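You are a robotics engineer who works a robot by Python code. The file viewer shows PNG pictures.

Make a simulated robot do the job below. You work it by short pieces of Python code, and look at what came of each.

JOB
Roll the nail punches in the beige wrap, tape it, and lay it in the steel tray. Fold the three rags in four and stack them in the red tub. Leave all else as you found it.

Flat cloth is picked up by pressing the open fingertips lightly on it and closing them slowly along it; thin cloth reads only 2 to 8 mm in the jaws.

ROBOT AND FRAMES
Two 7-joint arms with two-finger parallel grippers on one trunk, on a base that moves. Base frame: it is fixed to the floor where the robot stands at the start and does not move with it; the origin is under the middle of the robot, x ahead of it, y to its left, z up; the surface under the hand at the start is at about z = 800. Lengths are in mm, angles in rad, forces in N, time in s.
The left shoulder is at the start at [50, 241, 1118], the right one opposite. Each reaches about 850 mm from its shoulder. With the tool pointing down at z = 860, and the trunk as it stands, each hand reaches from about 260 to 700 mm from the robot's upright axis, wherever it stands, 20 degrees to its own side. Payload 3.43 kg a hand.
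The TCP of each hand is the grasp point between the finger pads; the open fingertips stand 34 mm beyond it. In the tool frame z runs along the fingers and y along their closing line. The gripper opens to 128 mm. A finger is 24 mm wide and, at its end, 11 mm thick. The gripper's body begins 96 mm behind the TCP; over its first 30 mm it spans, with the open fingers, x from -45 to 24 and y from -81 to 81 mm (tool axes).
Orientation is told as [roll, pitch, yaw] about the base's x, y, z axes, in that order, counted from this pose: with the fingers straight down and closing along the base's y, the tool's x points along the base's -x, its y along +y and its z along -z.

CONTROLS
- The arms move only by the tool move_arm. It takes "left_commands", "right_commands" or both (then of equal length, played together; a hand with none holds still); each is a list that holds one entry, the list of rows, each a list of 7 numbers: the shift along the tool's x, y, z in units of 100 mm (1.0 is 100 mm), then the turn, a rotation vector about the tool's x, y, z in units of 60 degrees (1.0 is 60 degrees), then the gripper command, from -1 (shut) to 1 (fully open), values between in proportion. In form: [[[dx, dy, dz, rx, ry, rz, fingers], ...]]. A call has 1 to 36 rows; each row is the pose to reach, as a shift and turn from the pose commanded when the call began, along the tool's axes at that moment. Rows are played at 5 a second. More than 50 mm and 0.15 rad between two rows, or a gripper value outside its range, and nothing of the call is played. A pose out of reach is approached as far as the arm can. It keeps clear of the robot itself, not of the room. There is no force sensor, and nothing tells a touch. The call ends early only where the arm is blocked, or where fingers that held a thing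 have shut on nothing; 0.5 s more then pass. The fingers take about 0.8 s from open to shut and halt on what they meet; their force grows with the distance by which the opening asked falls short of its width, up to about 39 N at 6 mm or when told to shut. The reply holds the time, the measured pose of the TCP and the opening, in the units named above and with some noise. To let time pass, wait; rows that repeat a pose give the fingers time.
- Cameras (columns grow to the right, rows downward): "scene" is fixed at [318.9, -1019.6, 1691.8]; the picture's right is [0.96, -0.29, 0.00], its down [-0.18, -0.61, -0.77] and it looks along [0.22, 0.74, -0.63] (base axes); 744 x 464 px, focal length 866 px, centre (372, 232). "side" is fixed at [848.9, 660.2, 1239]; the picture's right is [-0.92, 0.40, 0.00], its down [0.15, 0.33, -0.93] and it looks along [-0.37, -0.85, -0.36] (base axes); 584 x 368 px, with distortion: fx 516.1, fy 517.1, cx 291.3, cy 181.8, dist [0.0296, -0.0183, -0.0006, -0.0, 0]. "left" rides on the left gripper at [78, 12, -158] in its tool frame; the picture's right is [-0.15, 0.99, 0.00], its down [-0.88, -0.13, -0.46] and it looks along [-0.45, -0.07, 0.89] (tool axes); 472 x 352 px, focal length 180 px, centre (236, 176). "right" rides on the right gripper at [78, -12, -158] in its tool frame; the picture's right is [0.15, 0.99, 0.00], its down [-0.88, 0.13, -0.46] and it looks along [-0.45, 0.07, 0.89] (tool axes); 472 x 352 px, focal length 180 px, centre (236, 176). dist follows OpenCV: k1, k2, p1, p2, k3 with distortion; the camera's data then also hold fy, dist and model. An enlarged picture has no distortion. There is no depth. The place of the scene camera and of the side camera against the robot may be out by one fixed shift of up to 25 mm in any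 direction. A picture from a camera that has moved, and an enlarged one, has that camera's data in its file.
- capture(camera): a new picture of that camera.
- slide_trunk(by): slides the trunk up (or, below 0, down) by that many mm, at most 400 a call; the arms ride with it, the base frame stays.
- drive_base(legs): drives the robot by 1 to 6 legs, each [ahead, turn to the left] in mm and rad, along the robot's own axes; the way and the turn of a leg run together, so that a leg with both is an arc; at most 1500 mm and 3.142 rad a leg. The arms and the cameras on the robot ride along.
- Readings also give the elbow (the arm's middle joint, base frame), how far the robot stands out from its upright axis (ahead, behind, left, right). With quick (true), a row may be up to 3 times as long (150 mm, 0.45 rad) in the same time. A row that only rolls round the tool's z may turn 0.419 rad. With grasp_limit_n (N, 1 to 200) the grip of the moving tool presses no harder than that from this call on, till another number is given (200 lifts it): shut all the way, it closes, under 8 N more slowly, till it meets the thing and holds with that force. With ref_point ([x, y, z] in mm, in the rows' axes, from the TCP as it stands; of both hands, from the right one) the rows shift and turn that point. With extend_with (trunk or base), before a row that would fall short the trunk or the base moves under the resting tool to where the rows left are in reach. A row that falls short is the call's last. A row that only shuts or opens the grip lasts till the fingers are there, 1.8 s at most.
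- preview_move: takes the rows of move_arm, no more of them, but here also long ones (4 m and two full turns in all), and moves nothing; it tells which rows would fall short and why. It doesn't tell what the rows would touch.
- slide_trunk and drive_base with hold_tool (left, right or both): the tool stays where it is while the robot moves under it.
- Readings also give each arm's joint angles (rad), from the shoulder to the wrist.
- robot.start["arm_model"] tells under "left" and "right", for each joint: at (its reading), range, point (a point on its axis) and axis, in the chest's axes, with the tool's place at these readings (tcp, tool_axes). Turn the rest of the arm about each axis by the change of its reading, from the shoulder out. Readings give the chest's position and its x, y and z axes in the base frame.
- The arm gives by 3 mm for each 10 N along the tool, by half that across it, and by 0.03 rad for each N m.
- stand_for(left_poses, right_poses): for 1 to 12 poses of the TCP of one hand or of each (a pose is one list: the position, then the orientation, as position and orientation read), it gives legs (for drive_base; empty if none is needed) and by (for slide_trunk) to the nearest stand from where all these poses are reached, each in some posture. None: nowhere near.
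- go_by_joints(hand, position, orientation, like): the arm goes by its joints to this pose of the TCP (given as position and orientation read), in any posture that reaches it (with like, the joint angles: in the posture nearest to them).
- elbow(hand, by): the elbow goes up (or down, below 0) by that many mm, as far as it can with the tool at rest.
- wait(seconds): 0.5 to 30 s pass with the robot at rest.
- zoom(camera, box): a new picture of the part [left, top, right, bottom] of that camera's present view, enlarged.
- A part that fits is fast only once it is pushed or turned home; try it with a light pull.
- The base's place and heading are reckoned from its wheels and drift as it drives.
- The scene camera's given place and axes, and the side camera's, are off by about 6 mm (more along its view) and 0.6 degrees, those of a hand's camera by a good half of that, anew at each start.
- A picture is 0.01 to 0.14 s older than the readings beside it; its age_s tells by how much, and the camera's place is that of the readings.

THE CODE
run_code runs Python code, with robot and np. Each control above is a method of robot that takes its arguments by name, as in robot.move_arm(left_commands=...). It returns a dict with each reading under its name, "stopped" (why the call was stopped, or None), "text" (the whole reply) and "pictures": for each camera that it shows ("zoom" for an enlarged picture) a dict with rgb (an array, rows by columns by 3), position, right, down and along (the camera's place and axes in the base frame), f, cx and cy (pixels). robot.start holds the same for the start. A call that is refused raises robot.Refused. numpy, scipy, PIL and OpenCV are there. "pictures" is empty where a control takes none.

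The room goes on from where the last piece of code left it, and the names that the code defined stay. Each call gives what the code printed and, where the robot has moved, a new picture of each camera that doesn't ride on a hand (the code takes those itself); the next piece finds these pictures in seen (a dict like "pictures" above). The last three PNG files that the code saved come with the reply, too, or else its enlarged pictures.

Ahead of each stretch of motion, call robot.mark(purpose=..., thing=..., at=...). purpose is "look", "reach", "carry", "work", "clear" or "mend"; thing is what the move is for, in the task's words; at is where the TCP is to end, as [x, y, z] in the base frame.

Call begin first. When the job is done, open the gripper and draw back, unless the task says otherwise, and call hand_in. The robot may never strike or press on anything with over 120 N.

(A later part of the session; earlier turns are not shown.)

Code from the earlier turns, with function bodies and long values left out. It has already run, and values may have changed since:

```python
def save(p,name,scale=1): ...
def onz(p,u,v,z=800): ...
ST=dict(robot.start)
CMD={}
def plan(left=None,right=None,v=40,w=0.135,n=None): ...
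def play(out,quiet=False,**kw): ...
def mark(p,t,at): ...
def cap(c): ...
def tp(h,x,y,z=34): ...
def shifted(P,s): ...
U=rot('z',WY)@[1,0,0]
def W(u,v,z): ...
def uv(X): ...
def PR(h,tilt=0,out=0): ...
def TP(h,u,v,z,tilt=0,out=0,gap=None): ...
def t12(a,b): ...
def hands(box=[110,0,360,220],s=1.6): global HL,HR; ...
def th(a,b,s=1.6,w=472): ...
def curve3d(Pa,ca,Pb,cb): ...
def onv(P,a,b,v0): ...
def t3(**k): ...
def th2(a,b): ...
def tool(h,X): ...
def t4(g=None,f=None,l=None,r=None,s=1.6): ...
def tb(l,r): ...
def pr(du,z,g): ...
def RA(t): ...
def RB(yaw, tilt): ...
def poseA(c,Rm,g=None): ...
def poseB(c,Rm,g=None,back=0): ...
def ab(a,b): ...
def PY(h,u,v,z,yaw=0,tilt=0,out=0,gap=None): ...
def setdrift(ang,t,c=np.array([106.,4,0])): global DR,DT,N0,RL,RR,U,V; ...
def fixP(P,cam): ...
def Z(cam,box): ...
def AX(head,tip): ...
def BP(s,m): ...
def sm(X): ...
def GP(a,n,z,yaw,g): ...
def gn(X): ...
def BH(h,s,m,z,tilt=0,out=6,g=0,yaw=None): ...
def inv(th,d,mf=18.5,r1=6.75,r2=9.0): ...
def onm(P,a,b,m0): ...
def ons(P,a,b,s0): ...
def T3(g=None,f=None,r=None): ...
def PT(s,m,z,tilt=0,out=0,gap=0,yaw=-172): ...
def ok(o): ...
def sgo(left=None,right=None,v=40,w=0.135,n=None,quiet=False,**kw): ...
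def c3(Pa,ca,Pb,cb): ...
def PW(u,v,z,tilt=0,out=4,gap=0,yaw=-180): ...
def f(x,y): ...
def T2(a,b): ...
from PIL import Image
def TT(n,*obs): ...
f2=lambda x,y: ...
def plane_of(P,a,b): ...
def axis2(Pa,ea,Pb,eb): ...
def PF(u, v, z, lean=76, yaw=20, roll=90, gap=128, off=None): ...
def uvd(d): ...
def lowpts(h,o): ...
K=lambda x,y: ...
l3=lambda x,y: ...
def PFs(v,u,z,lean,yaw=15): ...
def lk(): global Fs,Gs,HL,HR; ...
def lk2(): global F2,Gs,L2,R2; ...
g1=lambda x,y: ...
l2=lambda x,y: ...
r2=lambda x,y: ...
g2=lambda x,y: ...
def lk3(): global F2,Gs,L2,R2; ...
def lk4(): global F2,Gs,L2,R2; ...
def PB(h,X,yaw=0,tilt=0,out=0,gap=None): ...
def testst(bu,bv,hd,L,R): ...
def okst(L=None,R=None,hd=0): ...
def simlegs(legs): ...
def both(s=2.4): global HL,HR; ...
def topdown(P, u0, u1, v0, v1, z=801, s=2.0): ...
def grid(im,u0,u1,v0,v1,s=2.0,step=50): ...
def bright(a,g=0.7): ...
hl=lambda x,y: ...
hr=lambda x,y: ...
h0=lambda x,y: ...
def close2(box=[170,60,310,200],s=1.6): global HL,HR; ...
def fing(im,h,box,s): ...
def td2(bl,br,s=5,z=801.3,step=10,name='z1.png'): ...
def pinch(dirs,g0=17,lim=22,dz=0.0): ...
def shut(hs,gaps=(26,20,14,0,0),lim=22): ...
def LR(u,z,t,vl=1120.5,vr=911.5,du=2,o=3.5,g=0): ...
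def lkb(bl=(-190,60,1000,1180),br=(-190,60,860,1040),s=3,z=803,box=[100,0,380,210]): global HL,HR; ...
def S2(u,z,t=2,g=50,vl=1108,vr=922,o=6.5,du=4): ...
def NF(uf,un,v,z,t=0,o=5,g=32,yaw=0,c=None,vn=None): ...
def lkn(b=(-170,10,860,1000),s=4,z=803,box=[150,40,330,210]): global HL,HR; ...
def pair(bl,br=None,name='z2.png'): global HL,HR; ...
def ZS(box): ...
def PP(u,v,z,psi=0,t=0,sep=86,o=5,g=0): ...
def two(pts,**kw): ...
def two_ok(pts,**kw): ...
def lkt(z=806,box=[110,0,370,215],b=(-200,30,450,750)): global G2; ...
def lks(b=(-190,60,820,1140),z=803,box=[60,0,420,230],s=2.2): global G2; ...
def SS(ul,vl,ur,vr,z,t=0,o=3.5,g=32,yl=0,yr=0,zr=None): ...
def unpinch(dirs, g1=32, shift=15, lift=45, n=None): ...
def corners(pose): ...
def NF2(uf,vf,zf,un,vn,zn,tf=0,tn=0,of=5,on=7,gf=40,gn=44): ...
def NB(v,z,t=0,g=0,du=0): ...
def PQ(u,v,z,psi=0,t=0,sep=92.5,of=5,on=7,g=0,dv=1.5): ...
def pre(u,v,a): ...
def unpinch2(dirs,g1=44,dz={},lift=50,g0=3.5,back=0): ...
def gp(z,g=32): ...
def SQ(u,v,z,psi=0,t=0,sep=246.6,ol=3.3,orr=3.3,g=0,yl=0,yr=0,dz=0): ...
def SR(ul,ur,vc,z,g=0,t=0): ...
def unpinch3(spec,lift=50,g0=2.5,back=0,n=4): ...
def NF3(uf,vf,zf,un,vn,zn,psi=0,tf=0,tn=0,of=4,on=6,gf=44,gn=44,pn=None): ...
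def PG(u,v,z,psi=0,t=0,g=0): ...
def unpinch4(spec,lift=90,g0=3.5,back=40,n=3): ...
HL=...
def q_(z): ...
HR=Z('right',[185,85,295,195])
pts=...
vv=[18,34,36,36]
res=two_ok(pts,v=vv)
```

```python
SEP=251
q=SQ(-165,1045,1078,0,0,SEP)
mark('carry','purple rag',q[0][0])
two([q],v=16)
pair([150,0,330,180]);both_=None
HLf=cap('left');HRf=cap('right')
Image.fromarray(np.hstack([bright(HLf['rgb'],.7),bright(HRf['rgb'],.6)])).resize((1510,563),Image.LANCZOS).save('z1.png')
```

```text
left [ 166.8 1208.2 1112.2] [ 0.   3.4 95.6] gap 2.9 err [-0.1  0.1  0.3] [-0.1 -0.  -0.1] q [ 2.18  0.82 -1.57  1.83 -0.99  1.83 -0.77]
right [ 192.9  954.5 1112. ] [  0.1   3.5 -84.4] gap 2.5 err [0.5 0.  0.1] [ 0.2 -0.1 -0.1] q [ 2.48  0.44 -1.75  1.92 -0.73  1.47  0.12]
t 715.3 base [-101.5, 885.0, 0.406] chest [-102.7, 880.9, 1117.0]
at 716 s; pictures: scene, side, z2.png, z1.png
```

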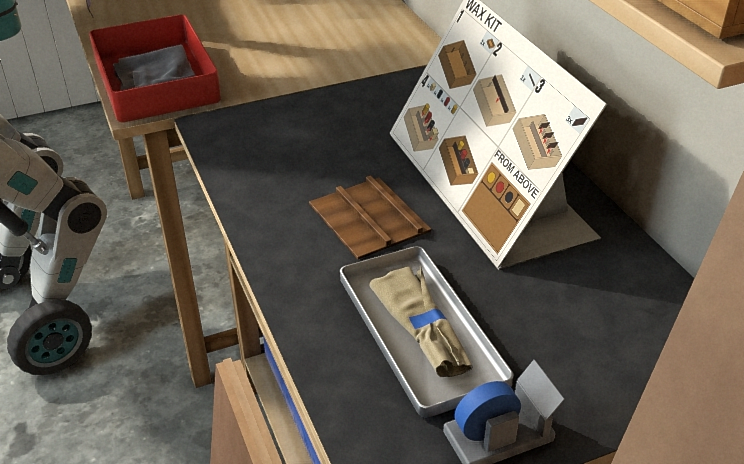

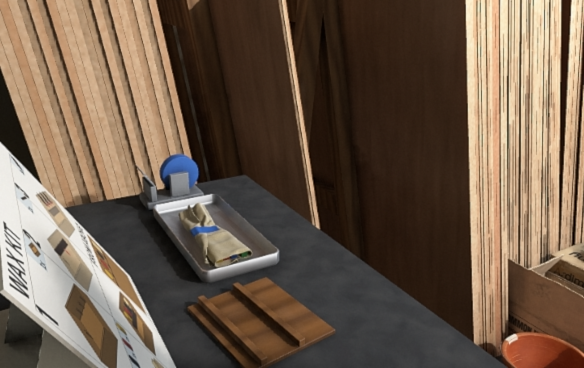

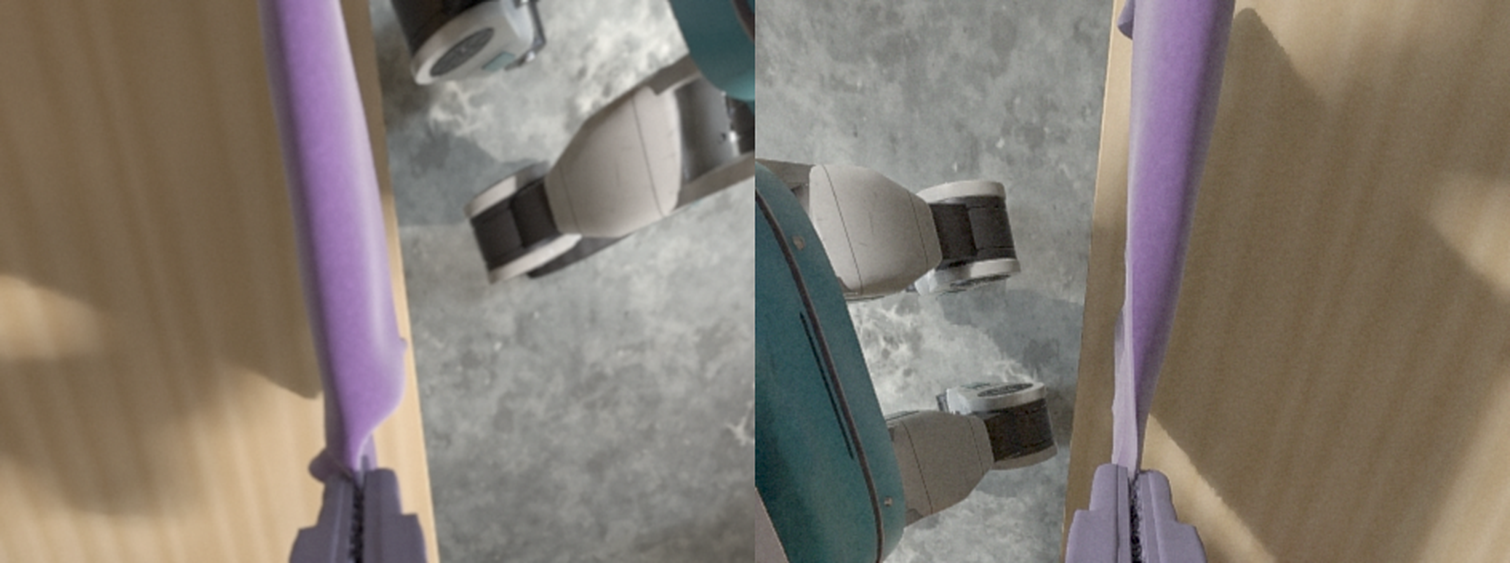

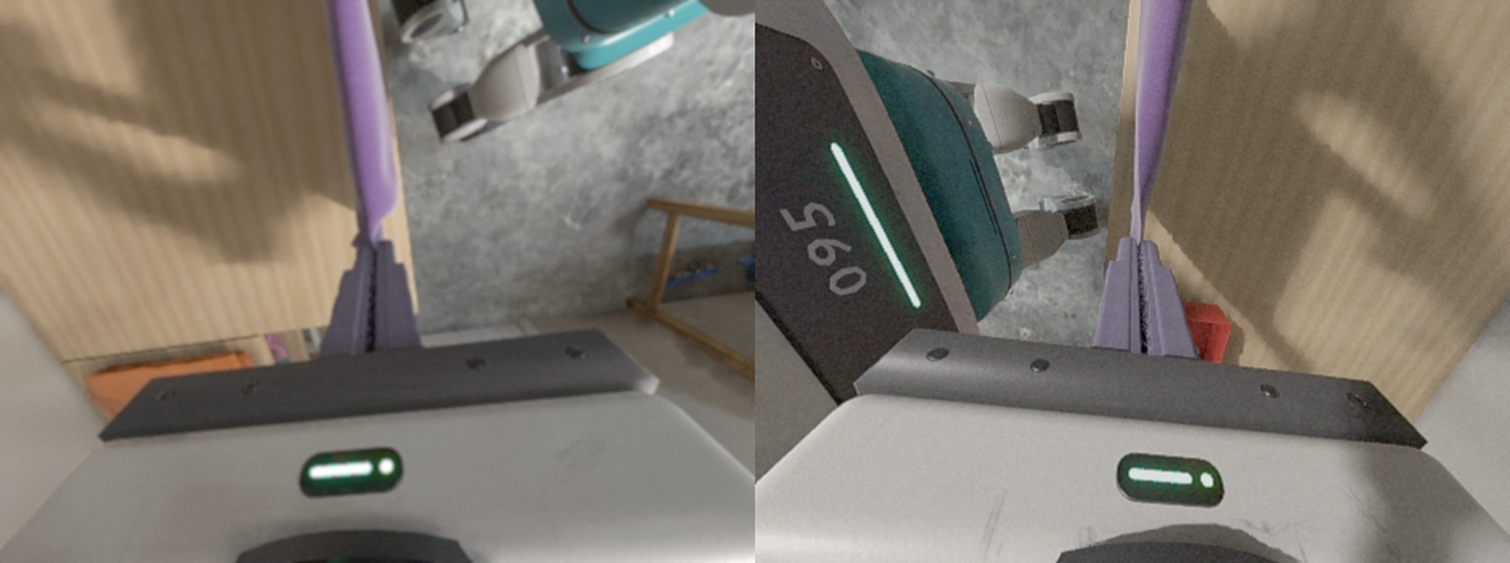

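```python
SEP=254
pts=[SQ(-172,1045,1060,0,0,SEP),SQ(-122,1045,1048,0,0,SEP),SQ(-80,1045,1021,0,0,SEP),SQ(-8,1045,955,0,0,SEP),SQ(42,1045,902,0,0,SEP)]
vv=[12,18,22,26,22]
res=two_ok(pts,v=vv);print(res)
if res[1][0]:
    mark('work','purple rag',pts[-1][0][0])
    two(pts,v=vv)
    lks(b=(-200,80,865,1225),z=801.5,box=[100,0,460,268],s=2.2)
```

```text
(16, (True, 'every row is in reach'))
left [ 373.4 1230.3  935.9] [ 0.1  3.3 95.6] gap 2.9 err [ 0.7  0.  -0. ] [-0.   0.1 -0.1] q [ 1.76  0.36 -1.73  1.1  -1.32  1.54 -1.15]
right [398.3 973.4 935.5] [  0.1   3.4 -84.3] gap 2.5 err [-0.2 -0.2 -0.4] [ 0.1 -0.1 -0. ] q [ 2.03  0.44 -2.04  1.56 -1.13  1.27 -0.3 ]
t 721.8 base [-101.5, 885.0, 0.406] chest [-102.9, 880.8, 1116.4]
at 722 s; pictures: scene, side, z2.png, z1.png, z3.png
```

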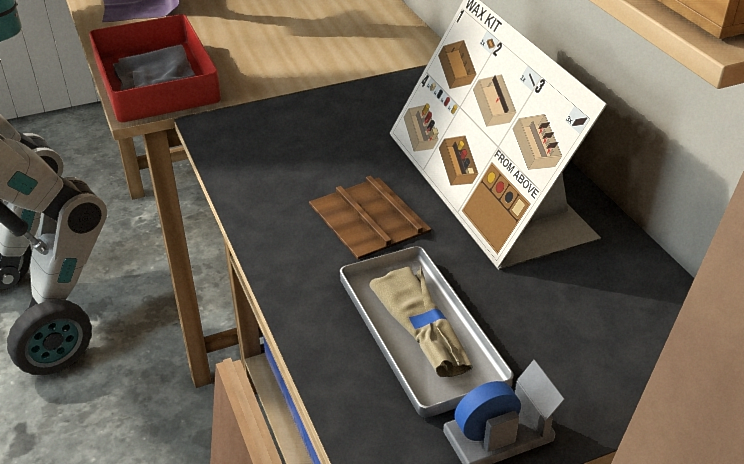

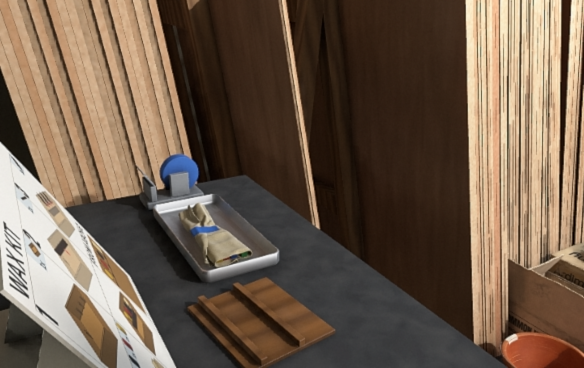

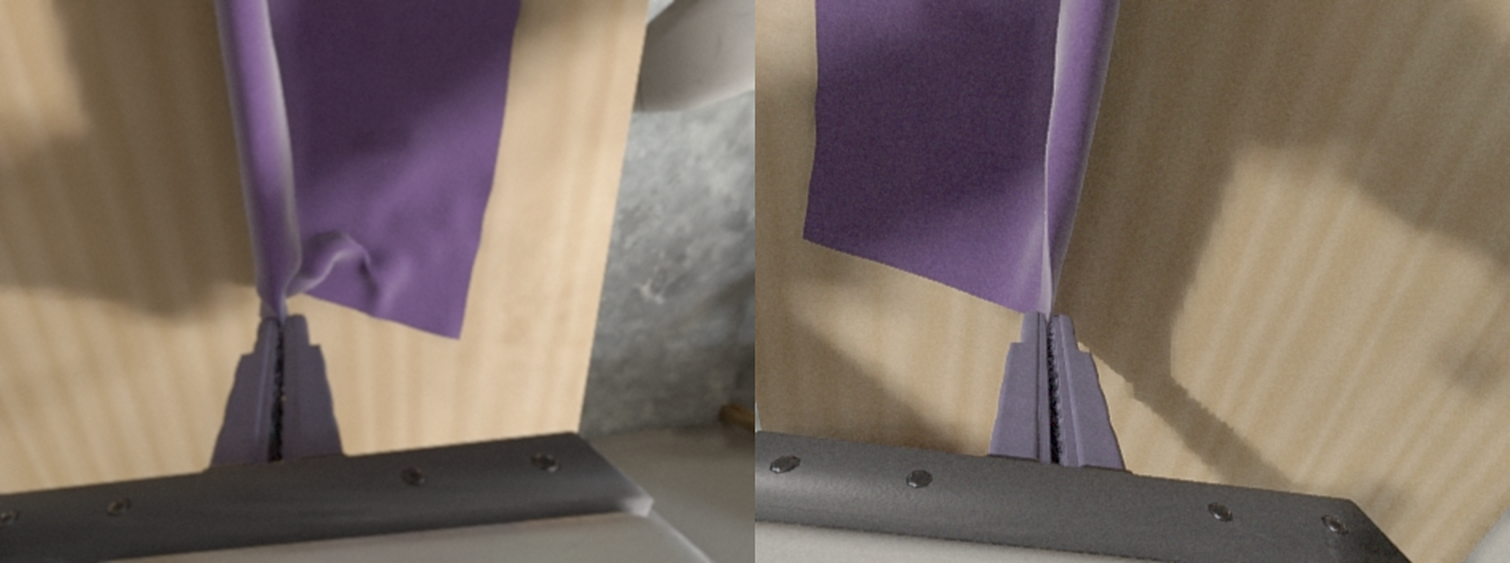

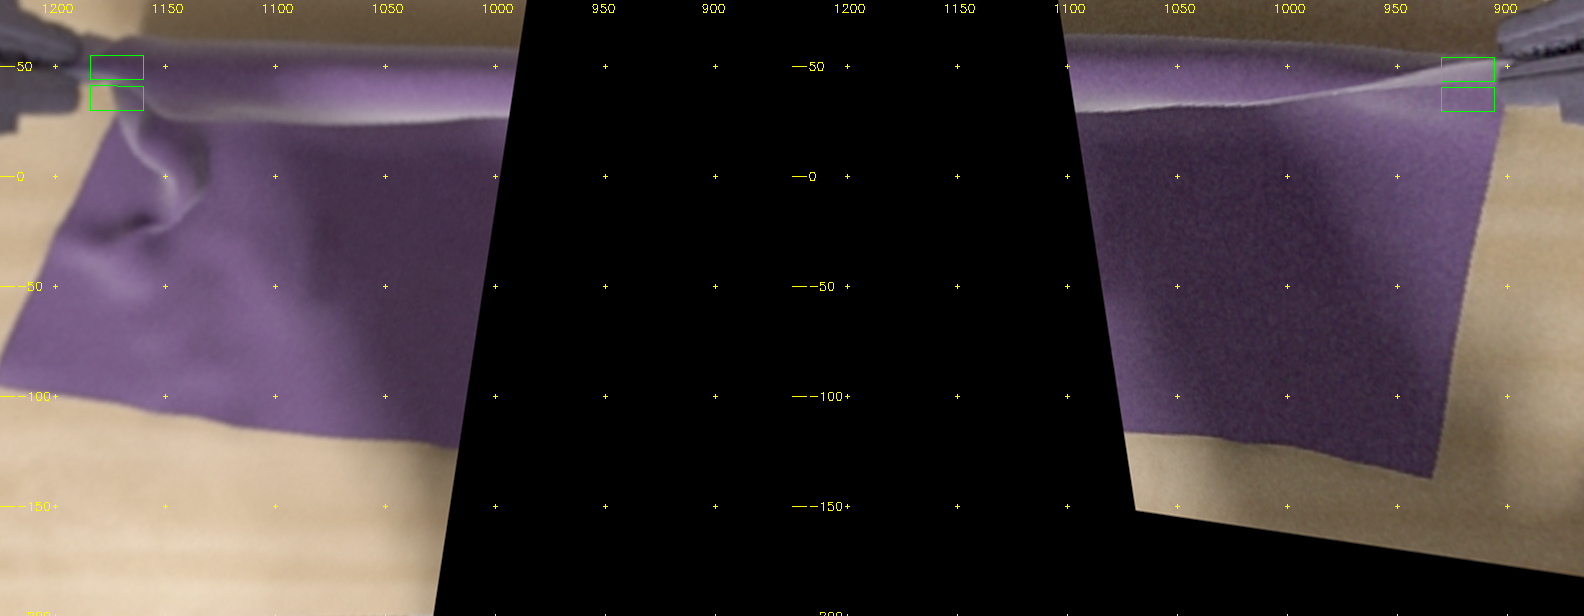

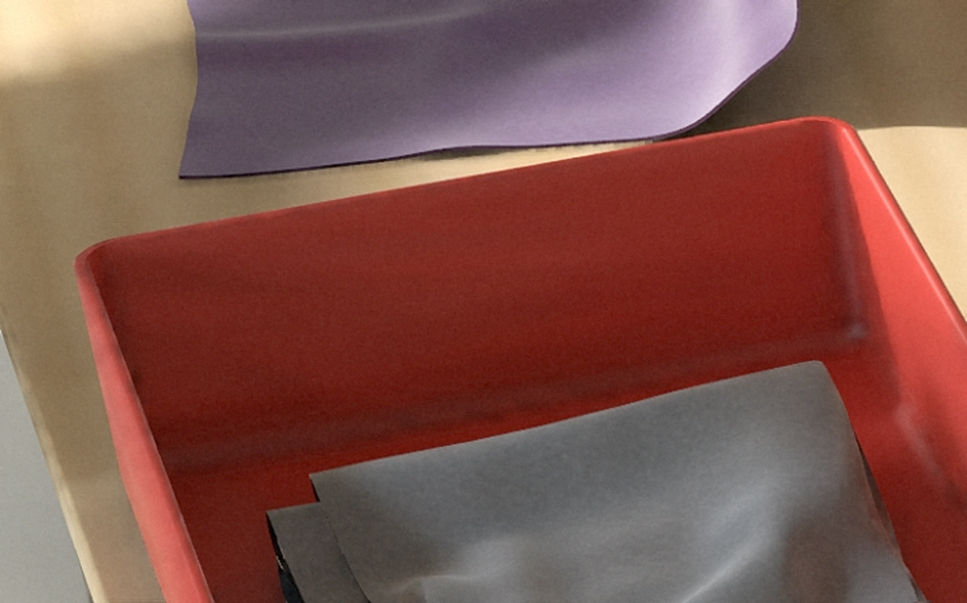

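```python
HL=Z('left',[205,85,335,180]);save(dict(rgb=bright(HL['rgb'],.55)),'z2.png',2.6)
```

```text
at 722 s; pictures: z2.png
```

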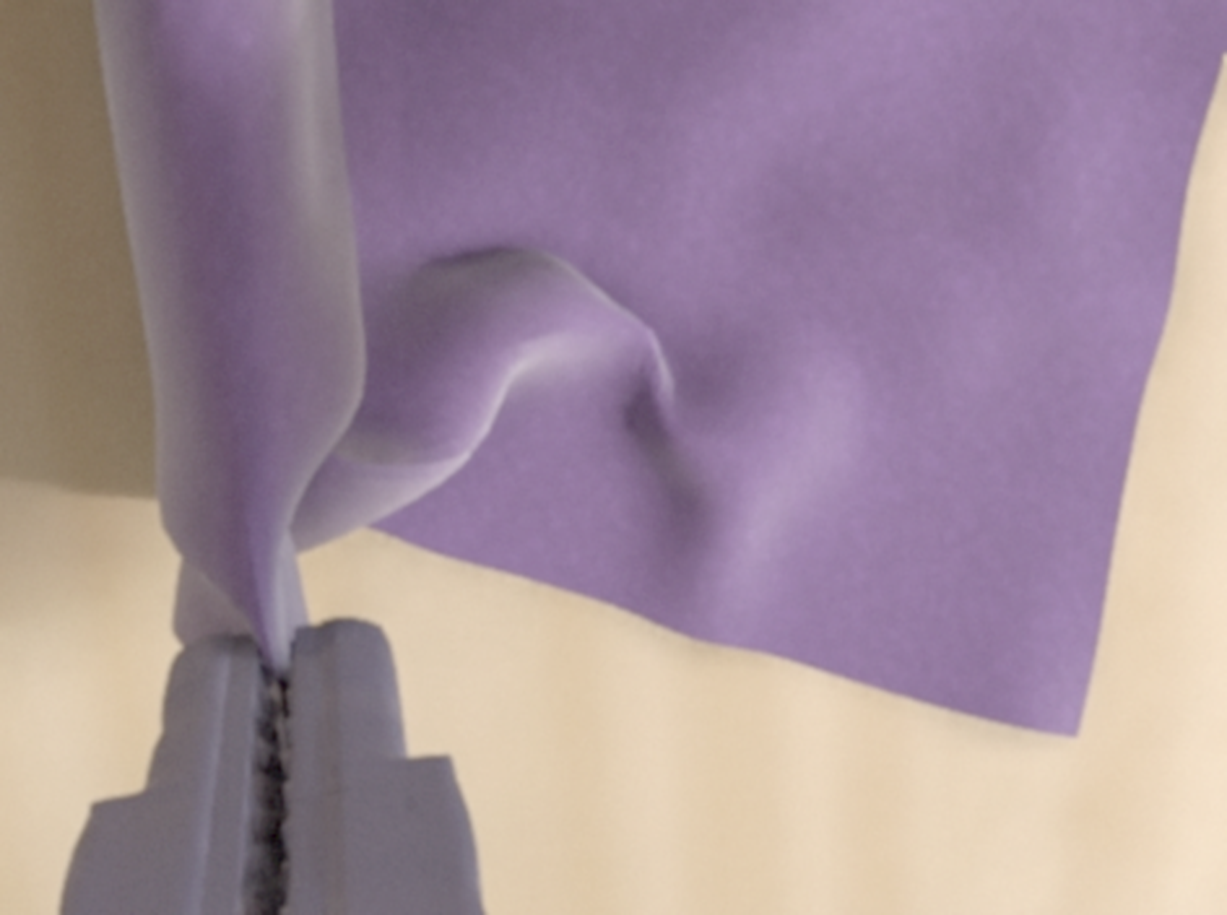

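```python
def SD2(u,vc,z,dl=0,du=0,sep=254):
    s_=np.sqrt(sep**2-dl**2-du**2)
    return PY('left',u+du,vc+s_/2,z-dl,0,0,3.3,0),PY('right',u,vc-s_/2,z,0,0,3.3,0)
pts=[SD2(-15,1045,975,8),SD2(-100,1045,1055,20),SD2(-165,1040,1082,25)]
res=two_ok(pts,v=32);print(res)
if res[1][0]:
    mark('mend','purple rag',pts[-1][0][0])
    two(pts,v=32)
    pair([150,0,330,180])
    G2=ZS([80,0,200,40]);save(dict(rgb=bright(G2['rgb'],.7)),'z3.png',1.3)
```

```text
(10, (True, 'every row is in reach'))
left [ 167.6 1204.3 1090.8] [ 0.1  3.3 95.6] gap 2.9 err [ 0.3  0.3 -0.1] [-0.   0.1 -0.1] q [ 2.15  0.83 -1.59  1.88 -1.02  1.79 -0.75]
right [ 192.6  948.3 1115.7] [  0.1   3.4 -84.4] gap 2.5 err [-0.4 -0.3 -0.2] [ 0.1 -0.1 -0.1] q [ 2.49  0.45 -1.74  1.93 -0.72  1.48  0.12]
t 724.5 base [-101.5, 885.0, 0.406] chest [-102.6, 880.9, 1117.5]
at 725 s; pictures: scene, side, z2.png, z3.png
```

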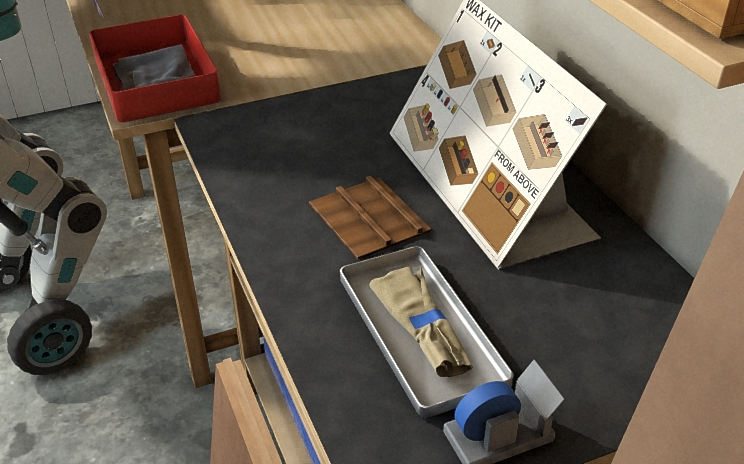

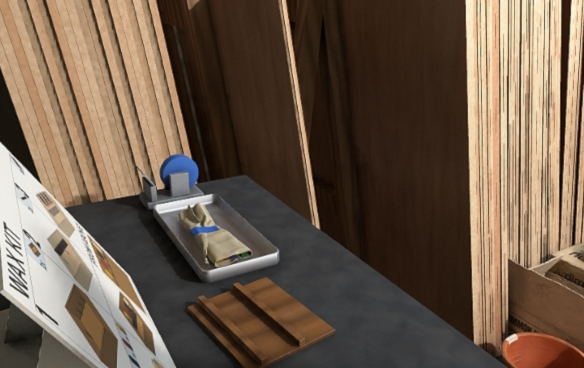

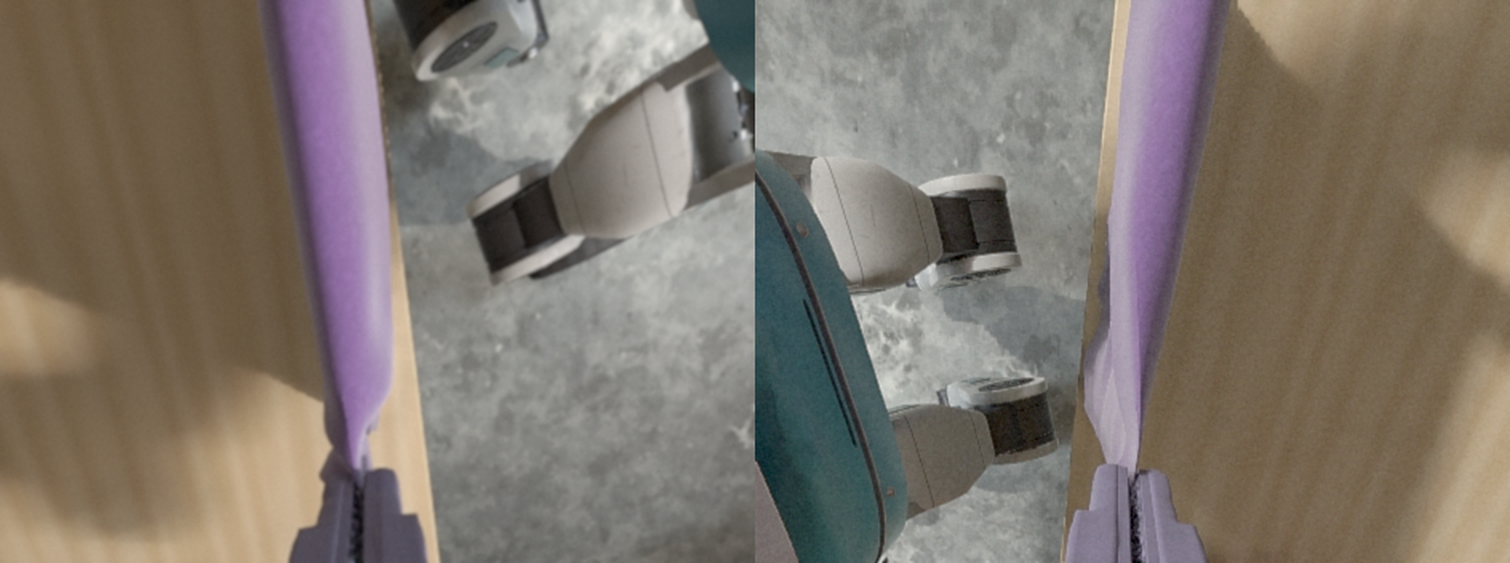

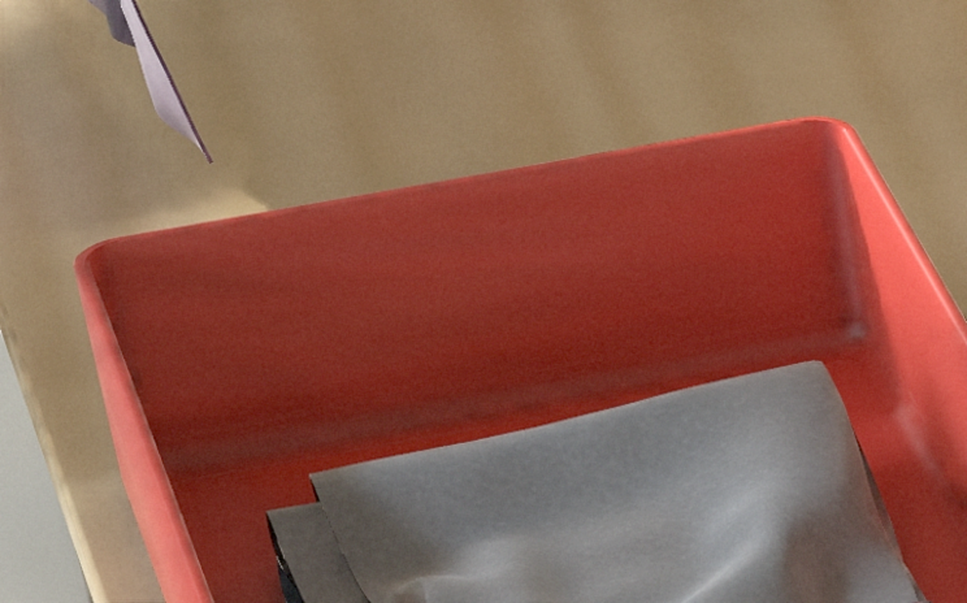

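```python
pts=[SD2(-182,1040,1058,25),SD2(-130,1040,1047,25),SD2(-85,1040,1021,25),SD2(-12,1040,955,22,-4),SD2(36,1040,905,16,-10)]
vv=[14,18,22,26,22]
res=two_ok(pts,v=vv);print(res)
if res[1][0]:
    mark('work','purple rag',pts[-1][0][0])
    two(pts,v=vv)
    lks(b=(-200,80,865,1225),z=801.5,box=[100,0,460,268],s=2.2)
```

```text
(17, (True, 'every row is in reach'))
left [ 357.5 1223.5  922.9] [ 0.2  3.3 95.6] gap 2.9 err [ 0.1  0.2 -0. ] [-0.   0.2 -0.1] q [ 1.77  0.41 -1.77  1.22 -1.31  1.5  -1.09]
right [393.1 968.5 938.9] [  0.1   3.4 -84.3] gap 2.5 err [ 0.1  0.1 -0. ] [ 0.1 -0.1 -0. ] q [ 2.04  0.45 -2.04  1.6  -1.13  1.27 -0.28]
t 731.4 base [-101.5, 885.0, 0.406] chest [-103.0, 880.8, 1116.3]
at 731 s; pictures: scene, side, z2.png, z1.png, z3.png
```

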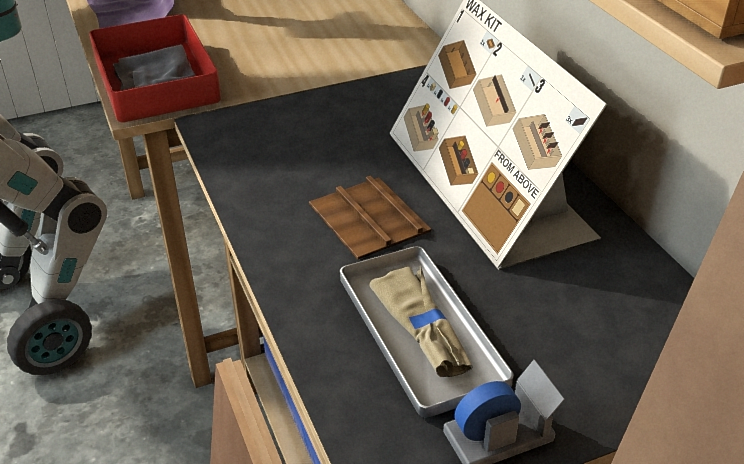

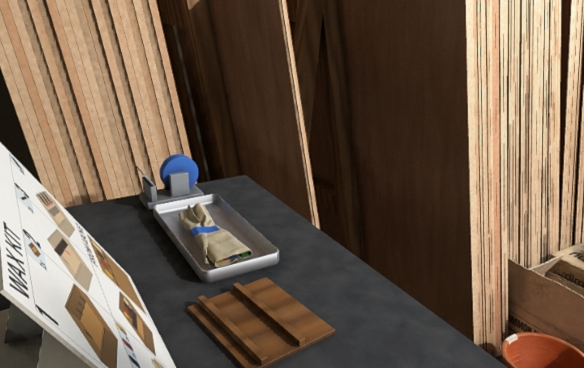

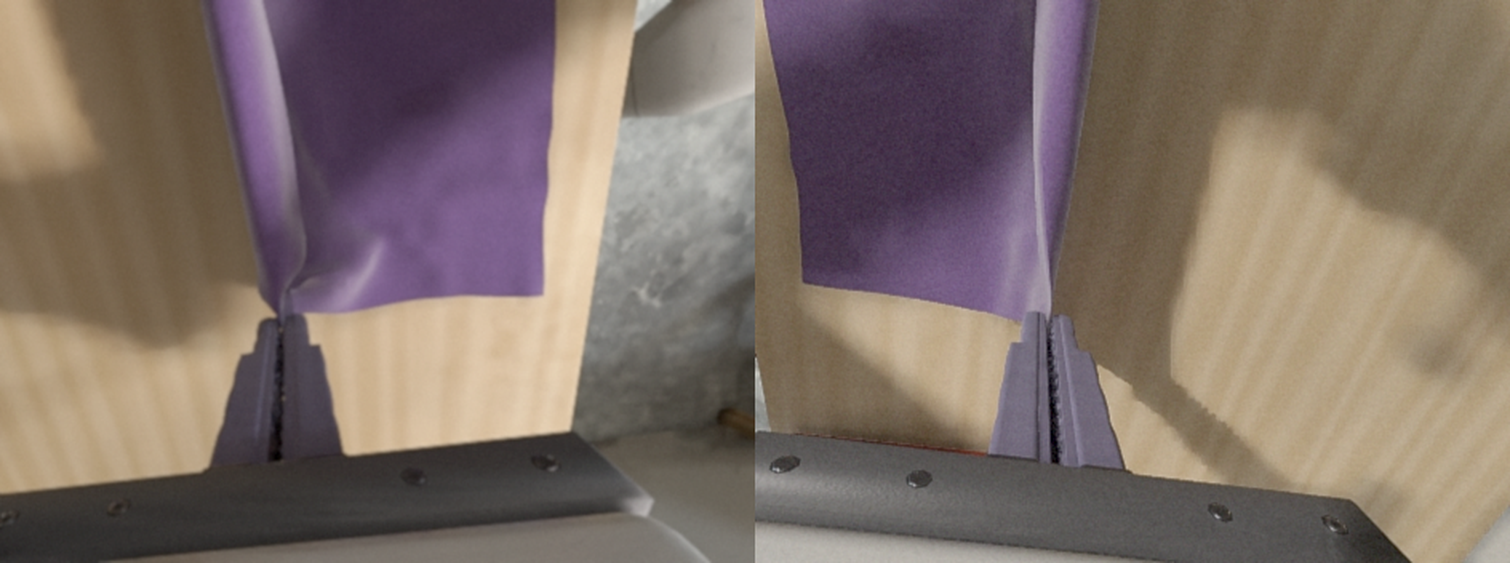

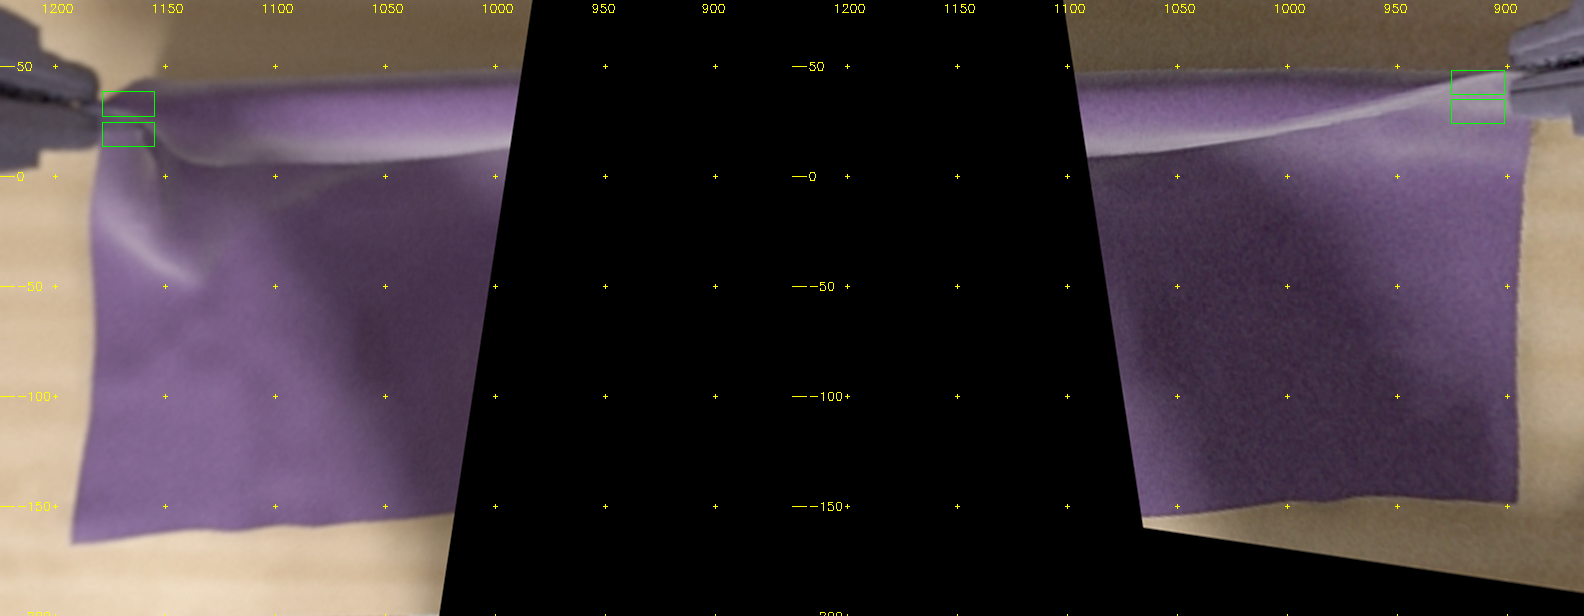

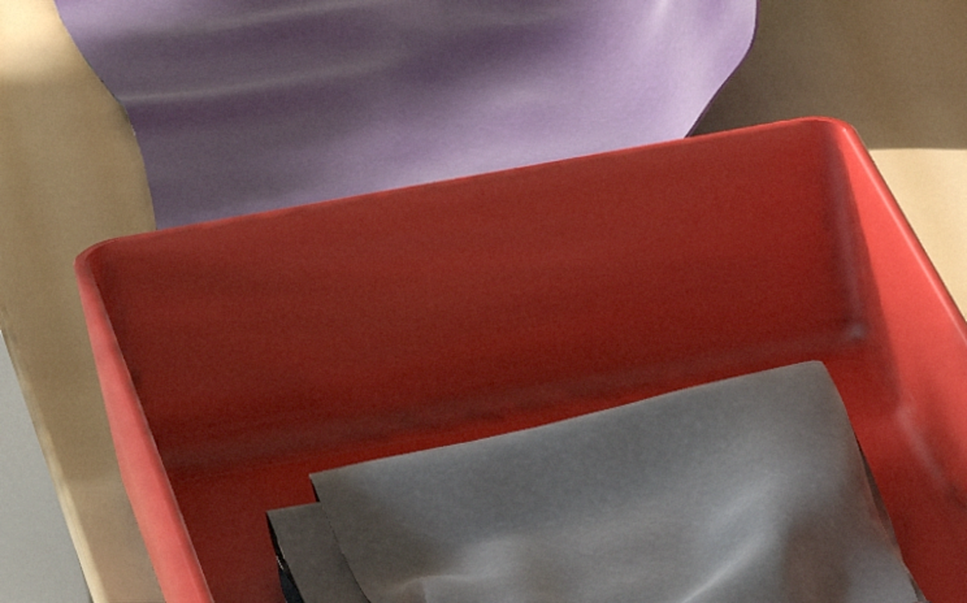

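```python
def SR2(ul,ur,vc,zl,zr,t=0,sep=254):
    du=ur-ul;s_=np.sqrt(sep**2-du**2-(zr-zl)**2);psi=np.degrees(np.arctan2(du,s_))*0.8
    return PY('left',ul,vc+s_/2,zl,psi,t,3.3,0),PY('right',ur,vc-s_/2,zr,psi,t,3.3,0)
pts=[SR2(-36,-22,1041,893,903),SR2(-92,-78,1043,864,870),SR2(-124,-111,1044,828,830,0.5),SR2(-130,-117,1044,811,811,1),SR2(-130,-117,1044,804.5,804.5,1)]
vv=[22,22,20,12,7]
res=two_ok(pts,v=vv);print(res)
if res[1][0]:
    mark('work','purple rag',pts[-1][0][0])
    two(pts,v=vv)
    lks(b=(-200,80,865,1225),z=802.5,box=[60,0,420,268],s=2.2)
```

```text
(12, (True, 'every row is in reach'))
left [ 203.  1212.3  838.3] [ 1.2  3.4 98.1] gap 2.9 err [ 0.8  0.3 -0.1] [-0.1  0.2 -0.1] q [ 1.71  0.81 -1.88  1.96 -1.5   1.31 -0.72]
right [240.8 957.2 838.5] [ -1.    3.3 -82. ] gap 2.5 err [-0.2  0.2  0.1] [ 0.  0. -0.] q [ 2.    0.36 -2.16  2.09 -1.4   0.95  0.25]
t 734.2 base [-101.4, 885.0, 0.406] chest [-102.5, 881.1, 1116.6]
at 734 s; pictures: scene, side, z2.png, z1.png, z3.png
```

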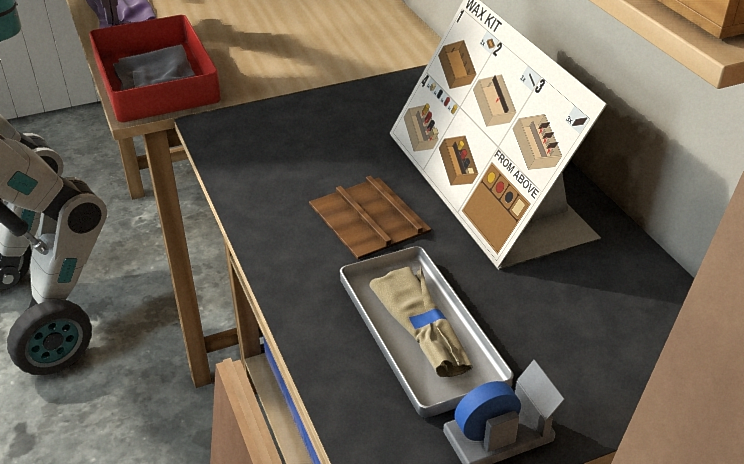

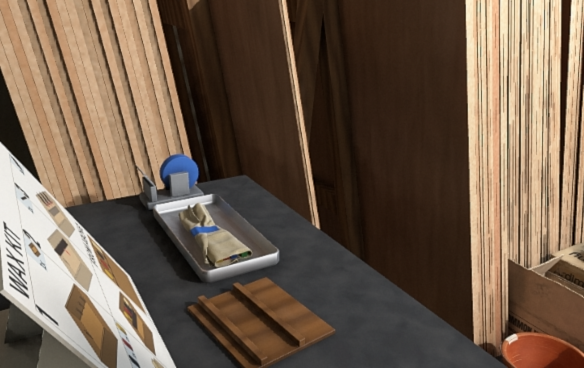

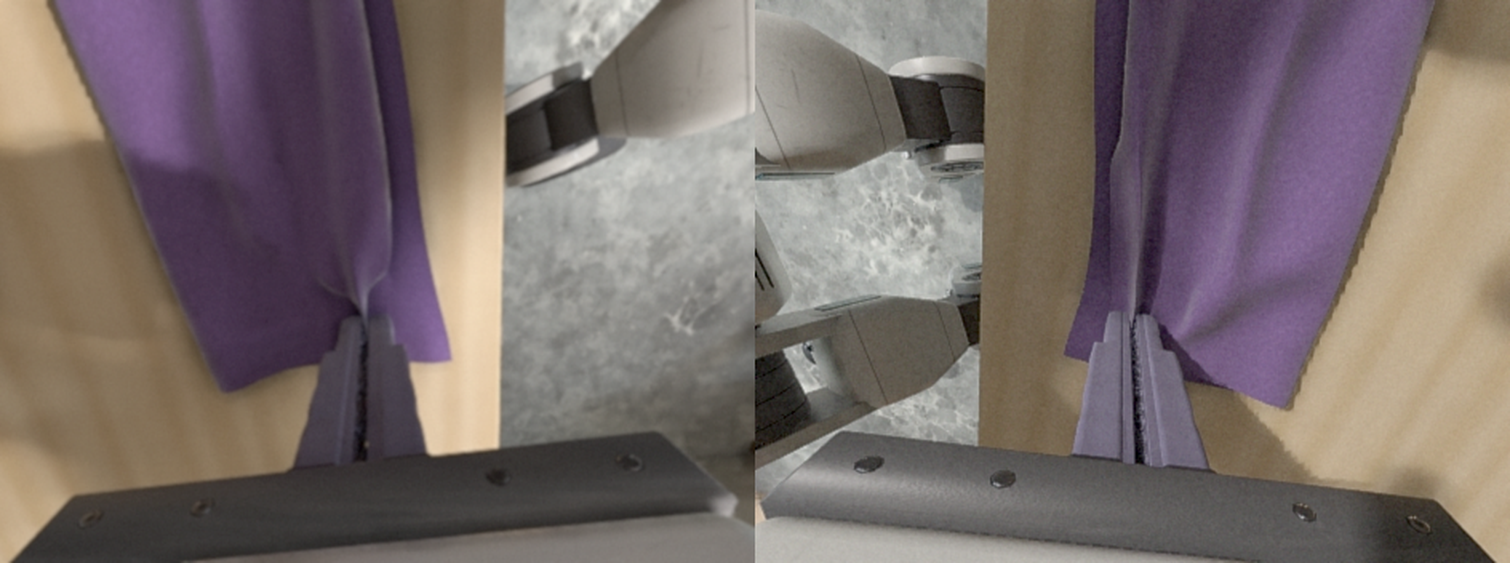

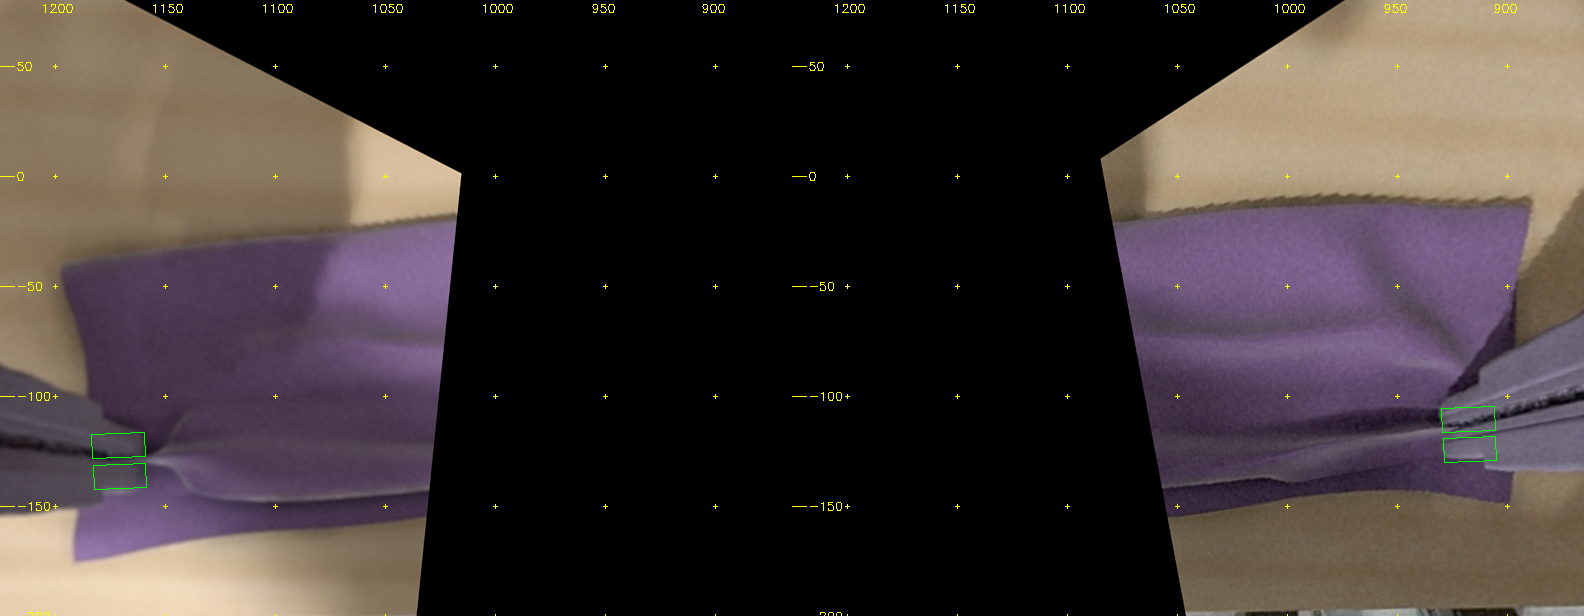

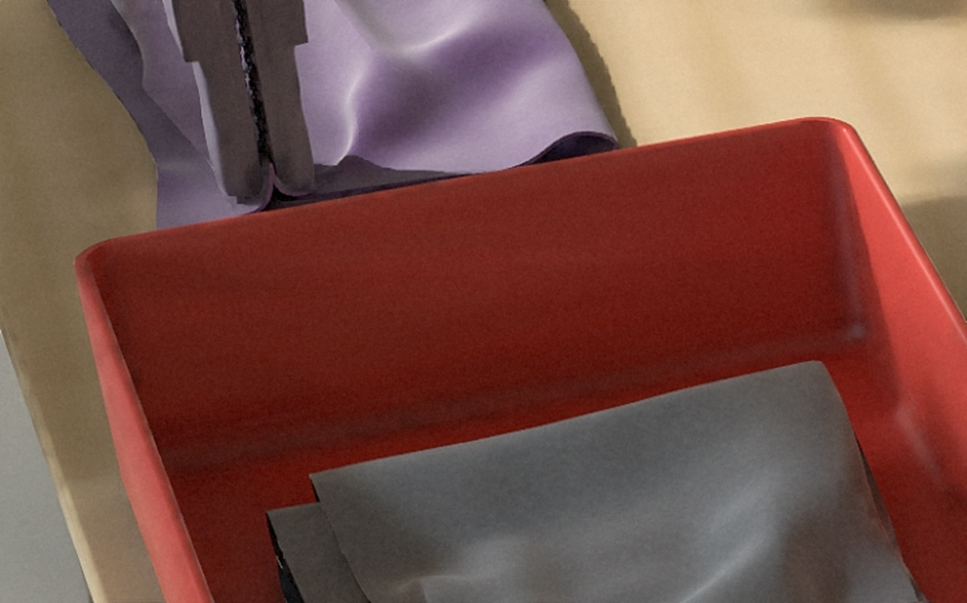

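```python
mark('clear','purple rag',CMD['left'][0]+[0,0,50])
def unpinch5(spec,lift=50,g0=2.5,back=10,n=4):
    wp={}
    for h,(d,g1,dz) in spec.items():
        p,Rm=CMD[h];d=np.array(d,float);e=np.array([0,0,1.]);p=p+e*dz
        gs=list(np.linspace(12,g1,n));sh=[0]+[(g-g0)/2 for g in gs]
        w=[(p,Rm,0)]+[(p+d*s_,Rm,g) for s_,g in zip(sh,gs+[g1])]
        w+=[(p+d*(sh[-1])+e*10,Rm,g1),(p+d*(sh[-1]-back)+e*lift,Rm,g1)]
        wp[h]=w
    o=plan(wp.get('left'),wp.get('right'),v=24);return play(o,grasp_limit_n=200)
unpinch5({'left':(-U,38,-1.6),'right':(-U,28,-1.5)},lift=50)
lks(b=(-200,80,865,1225),z=802.5,box=[60,0,420,268],s=2.2)
```

```text
left [ 194.5 1210.8  887.6] [ 0.9  3.3 98.1] gap 38.2 err [-0.  -0.4  0.8] [-0.  -0.1 -0. ] q [ 1.79  0.85 -1.82  2.   -1.42  1.4  -0.71]
right [237.8 956.8 887. ] [ -0.9   3.4 -82.1] gap 27.7 err [-0.5  0.   0.1] [ 0.1 -0.1 -0.1] q [ 2.09  0.4  -2.09  2.11 -1.27  1.03  0.2 ]
t 741.3 base [-101.5, 884.9, 0.406] chest [-102.7, 880.9, 1117.4]
at 741 s; pictures: scene, side, z2.png, z1.png, z3.png
```

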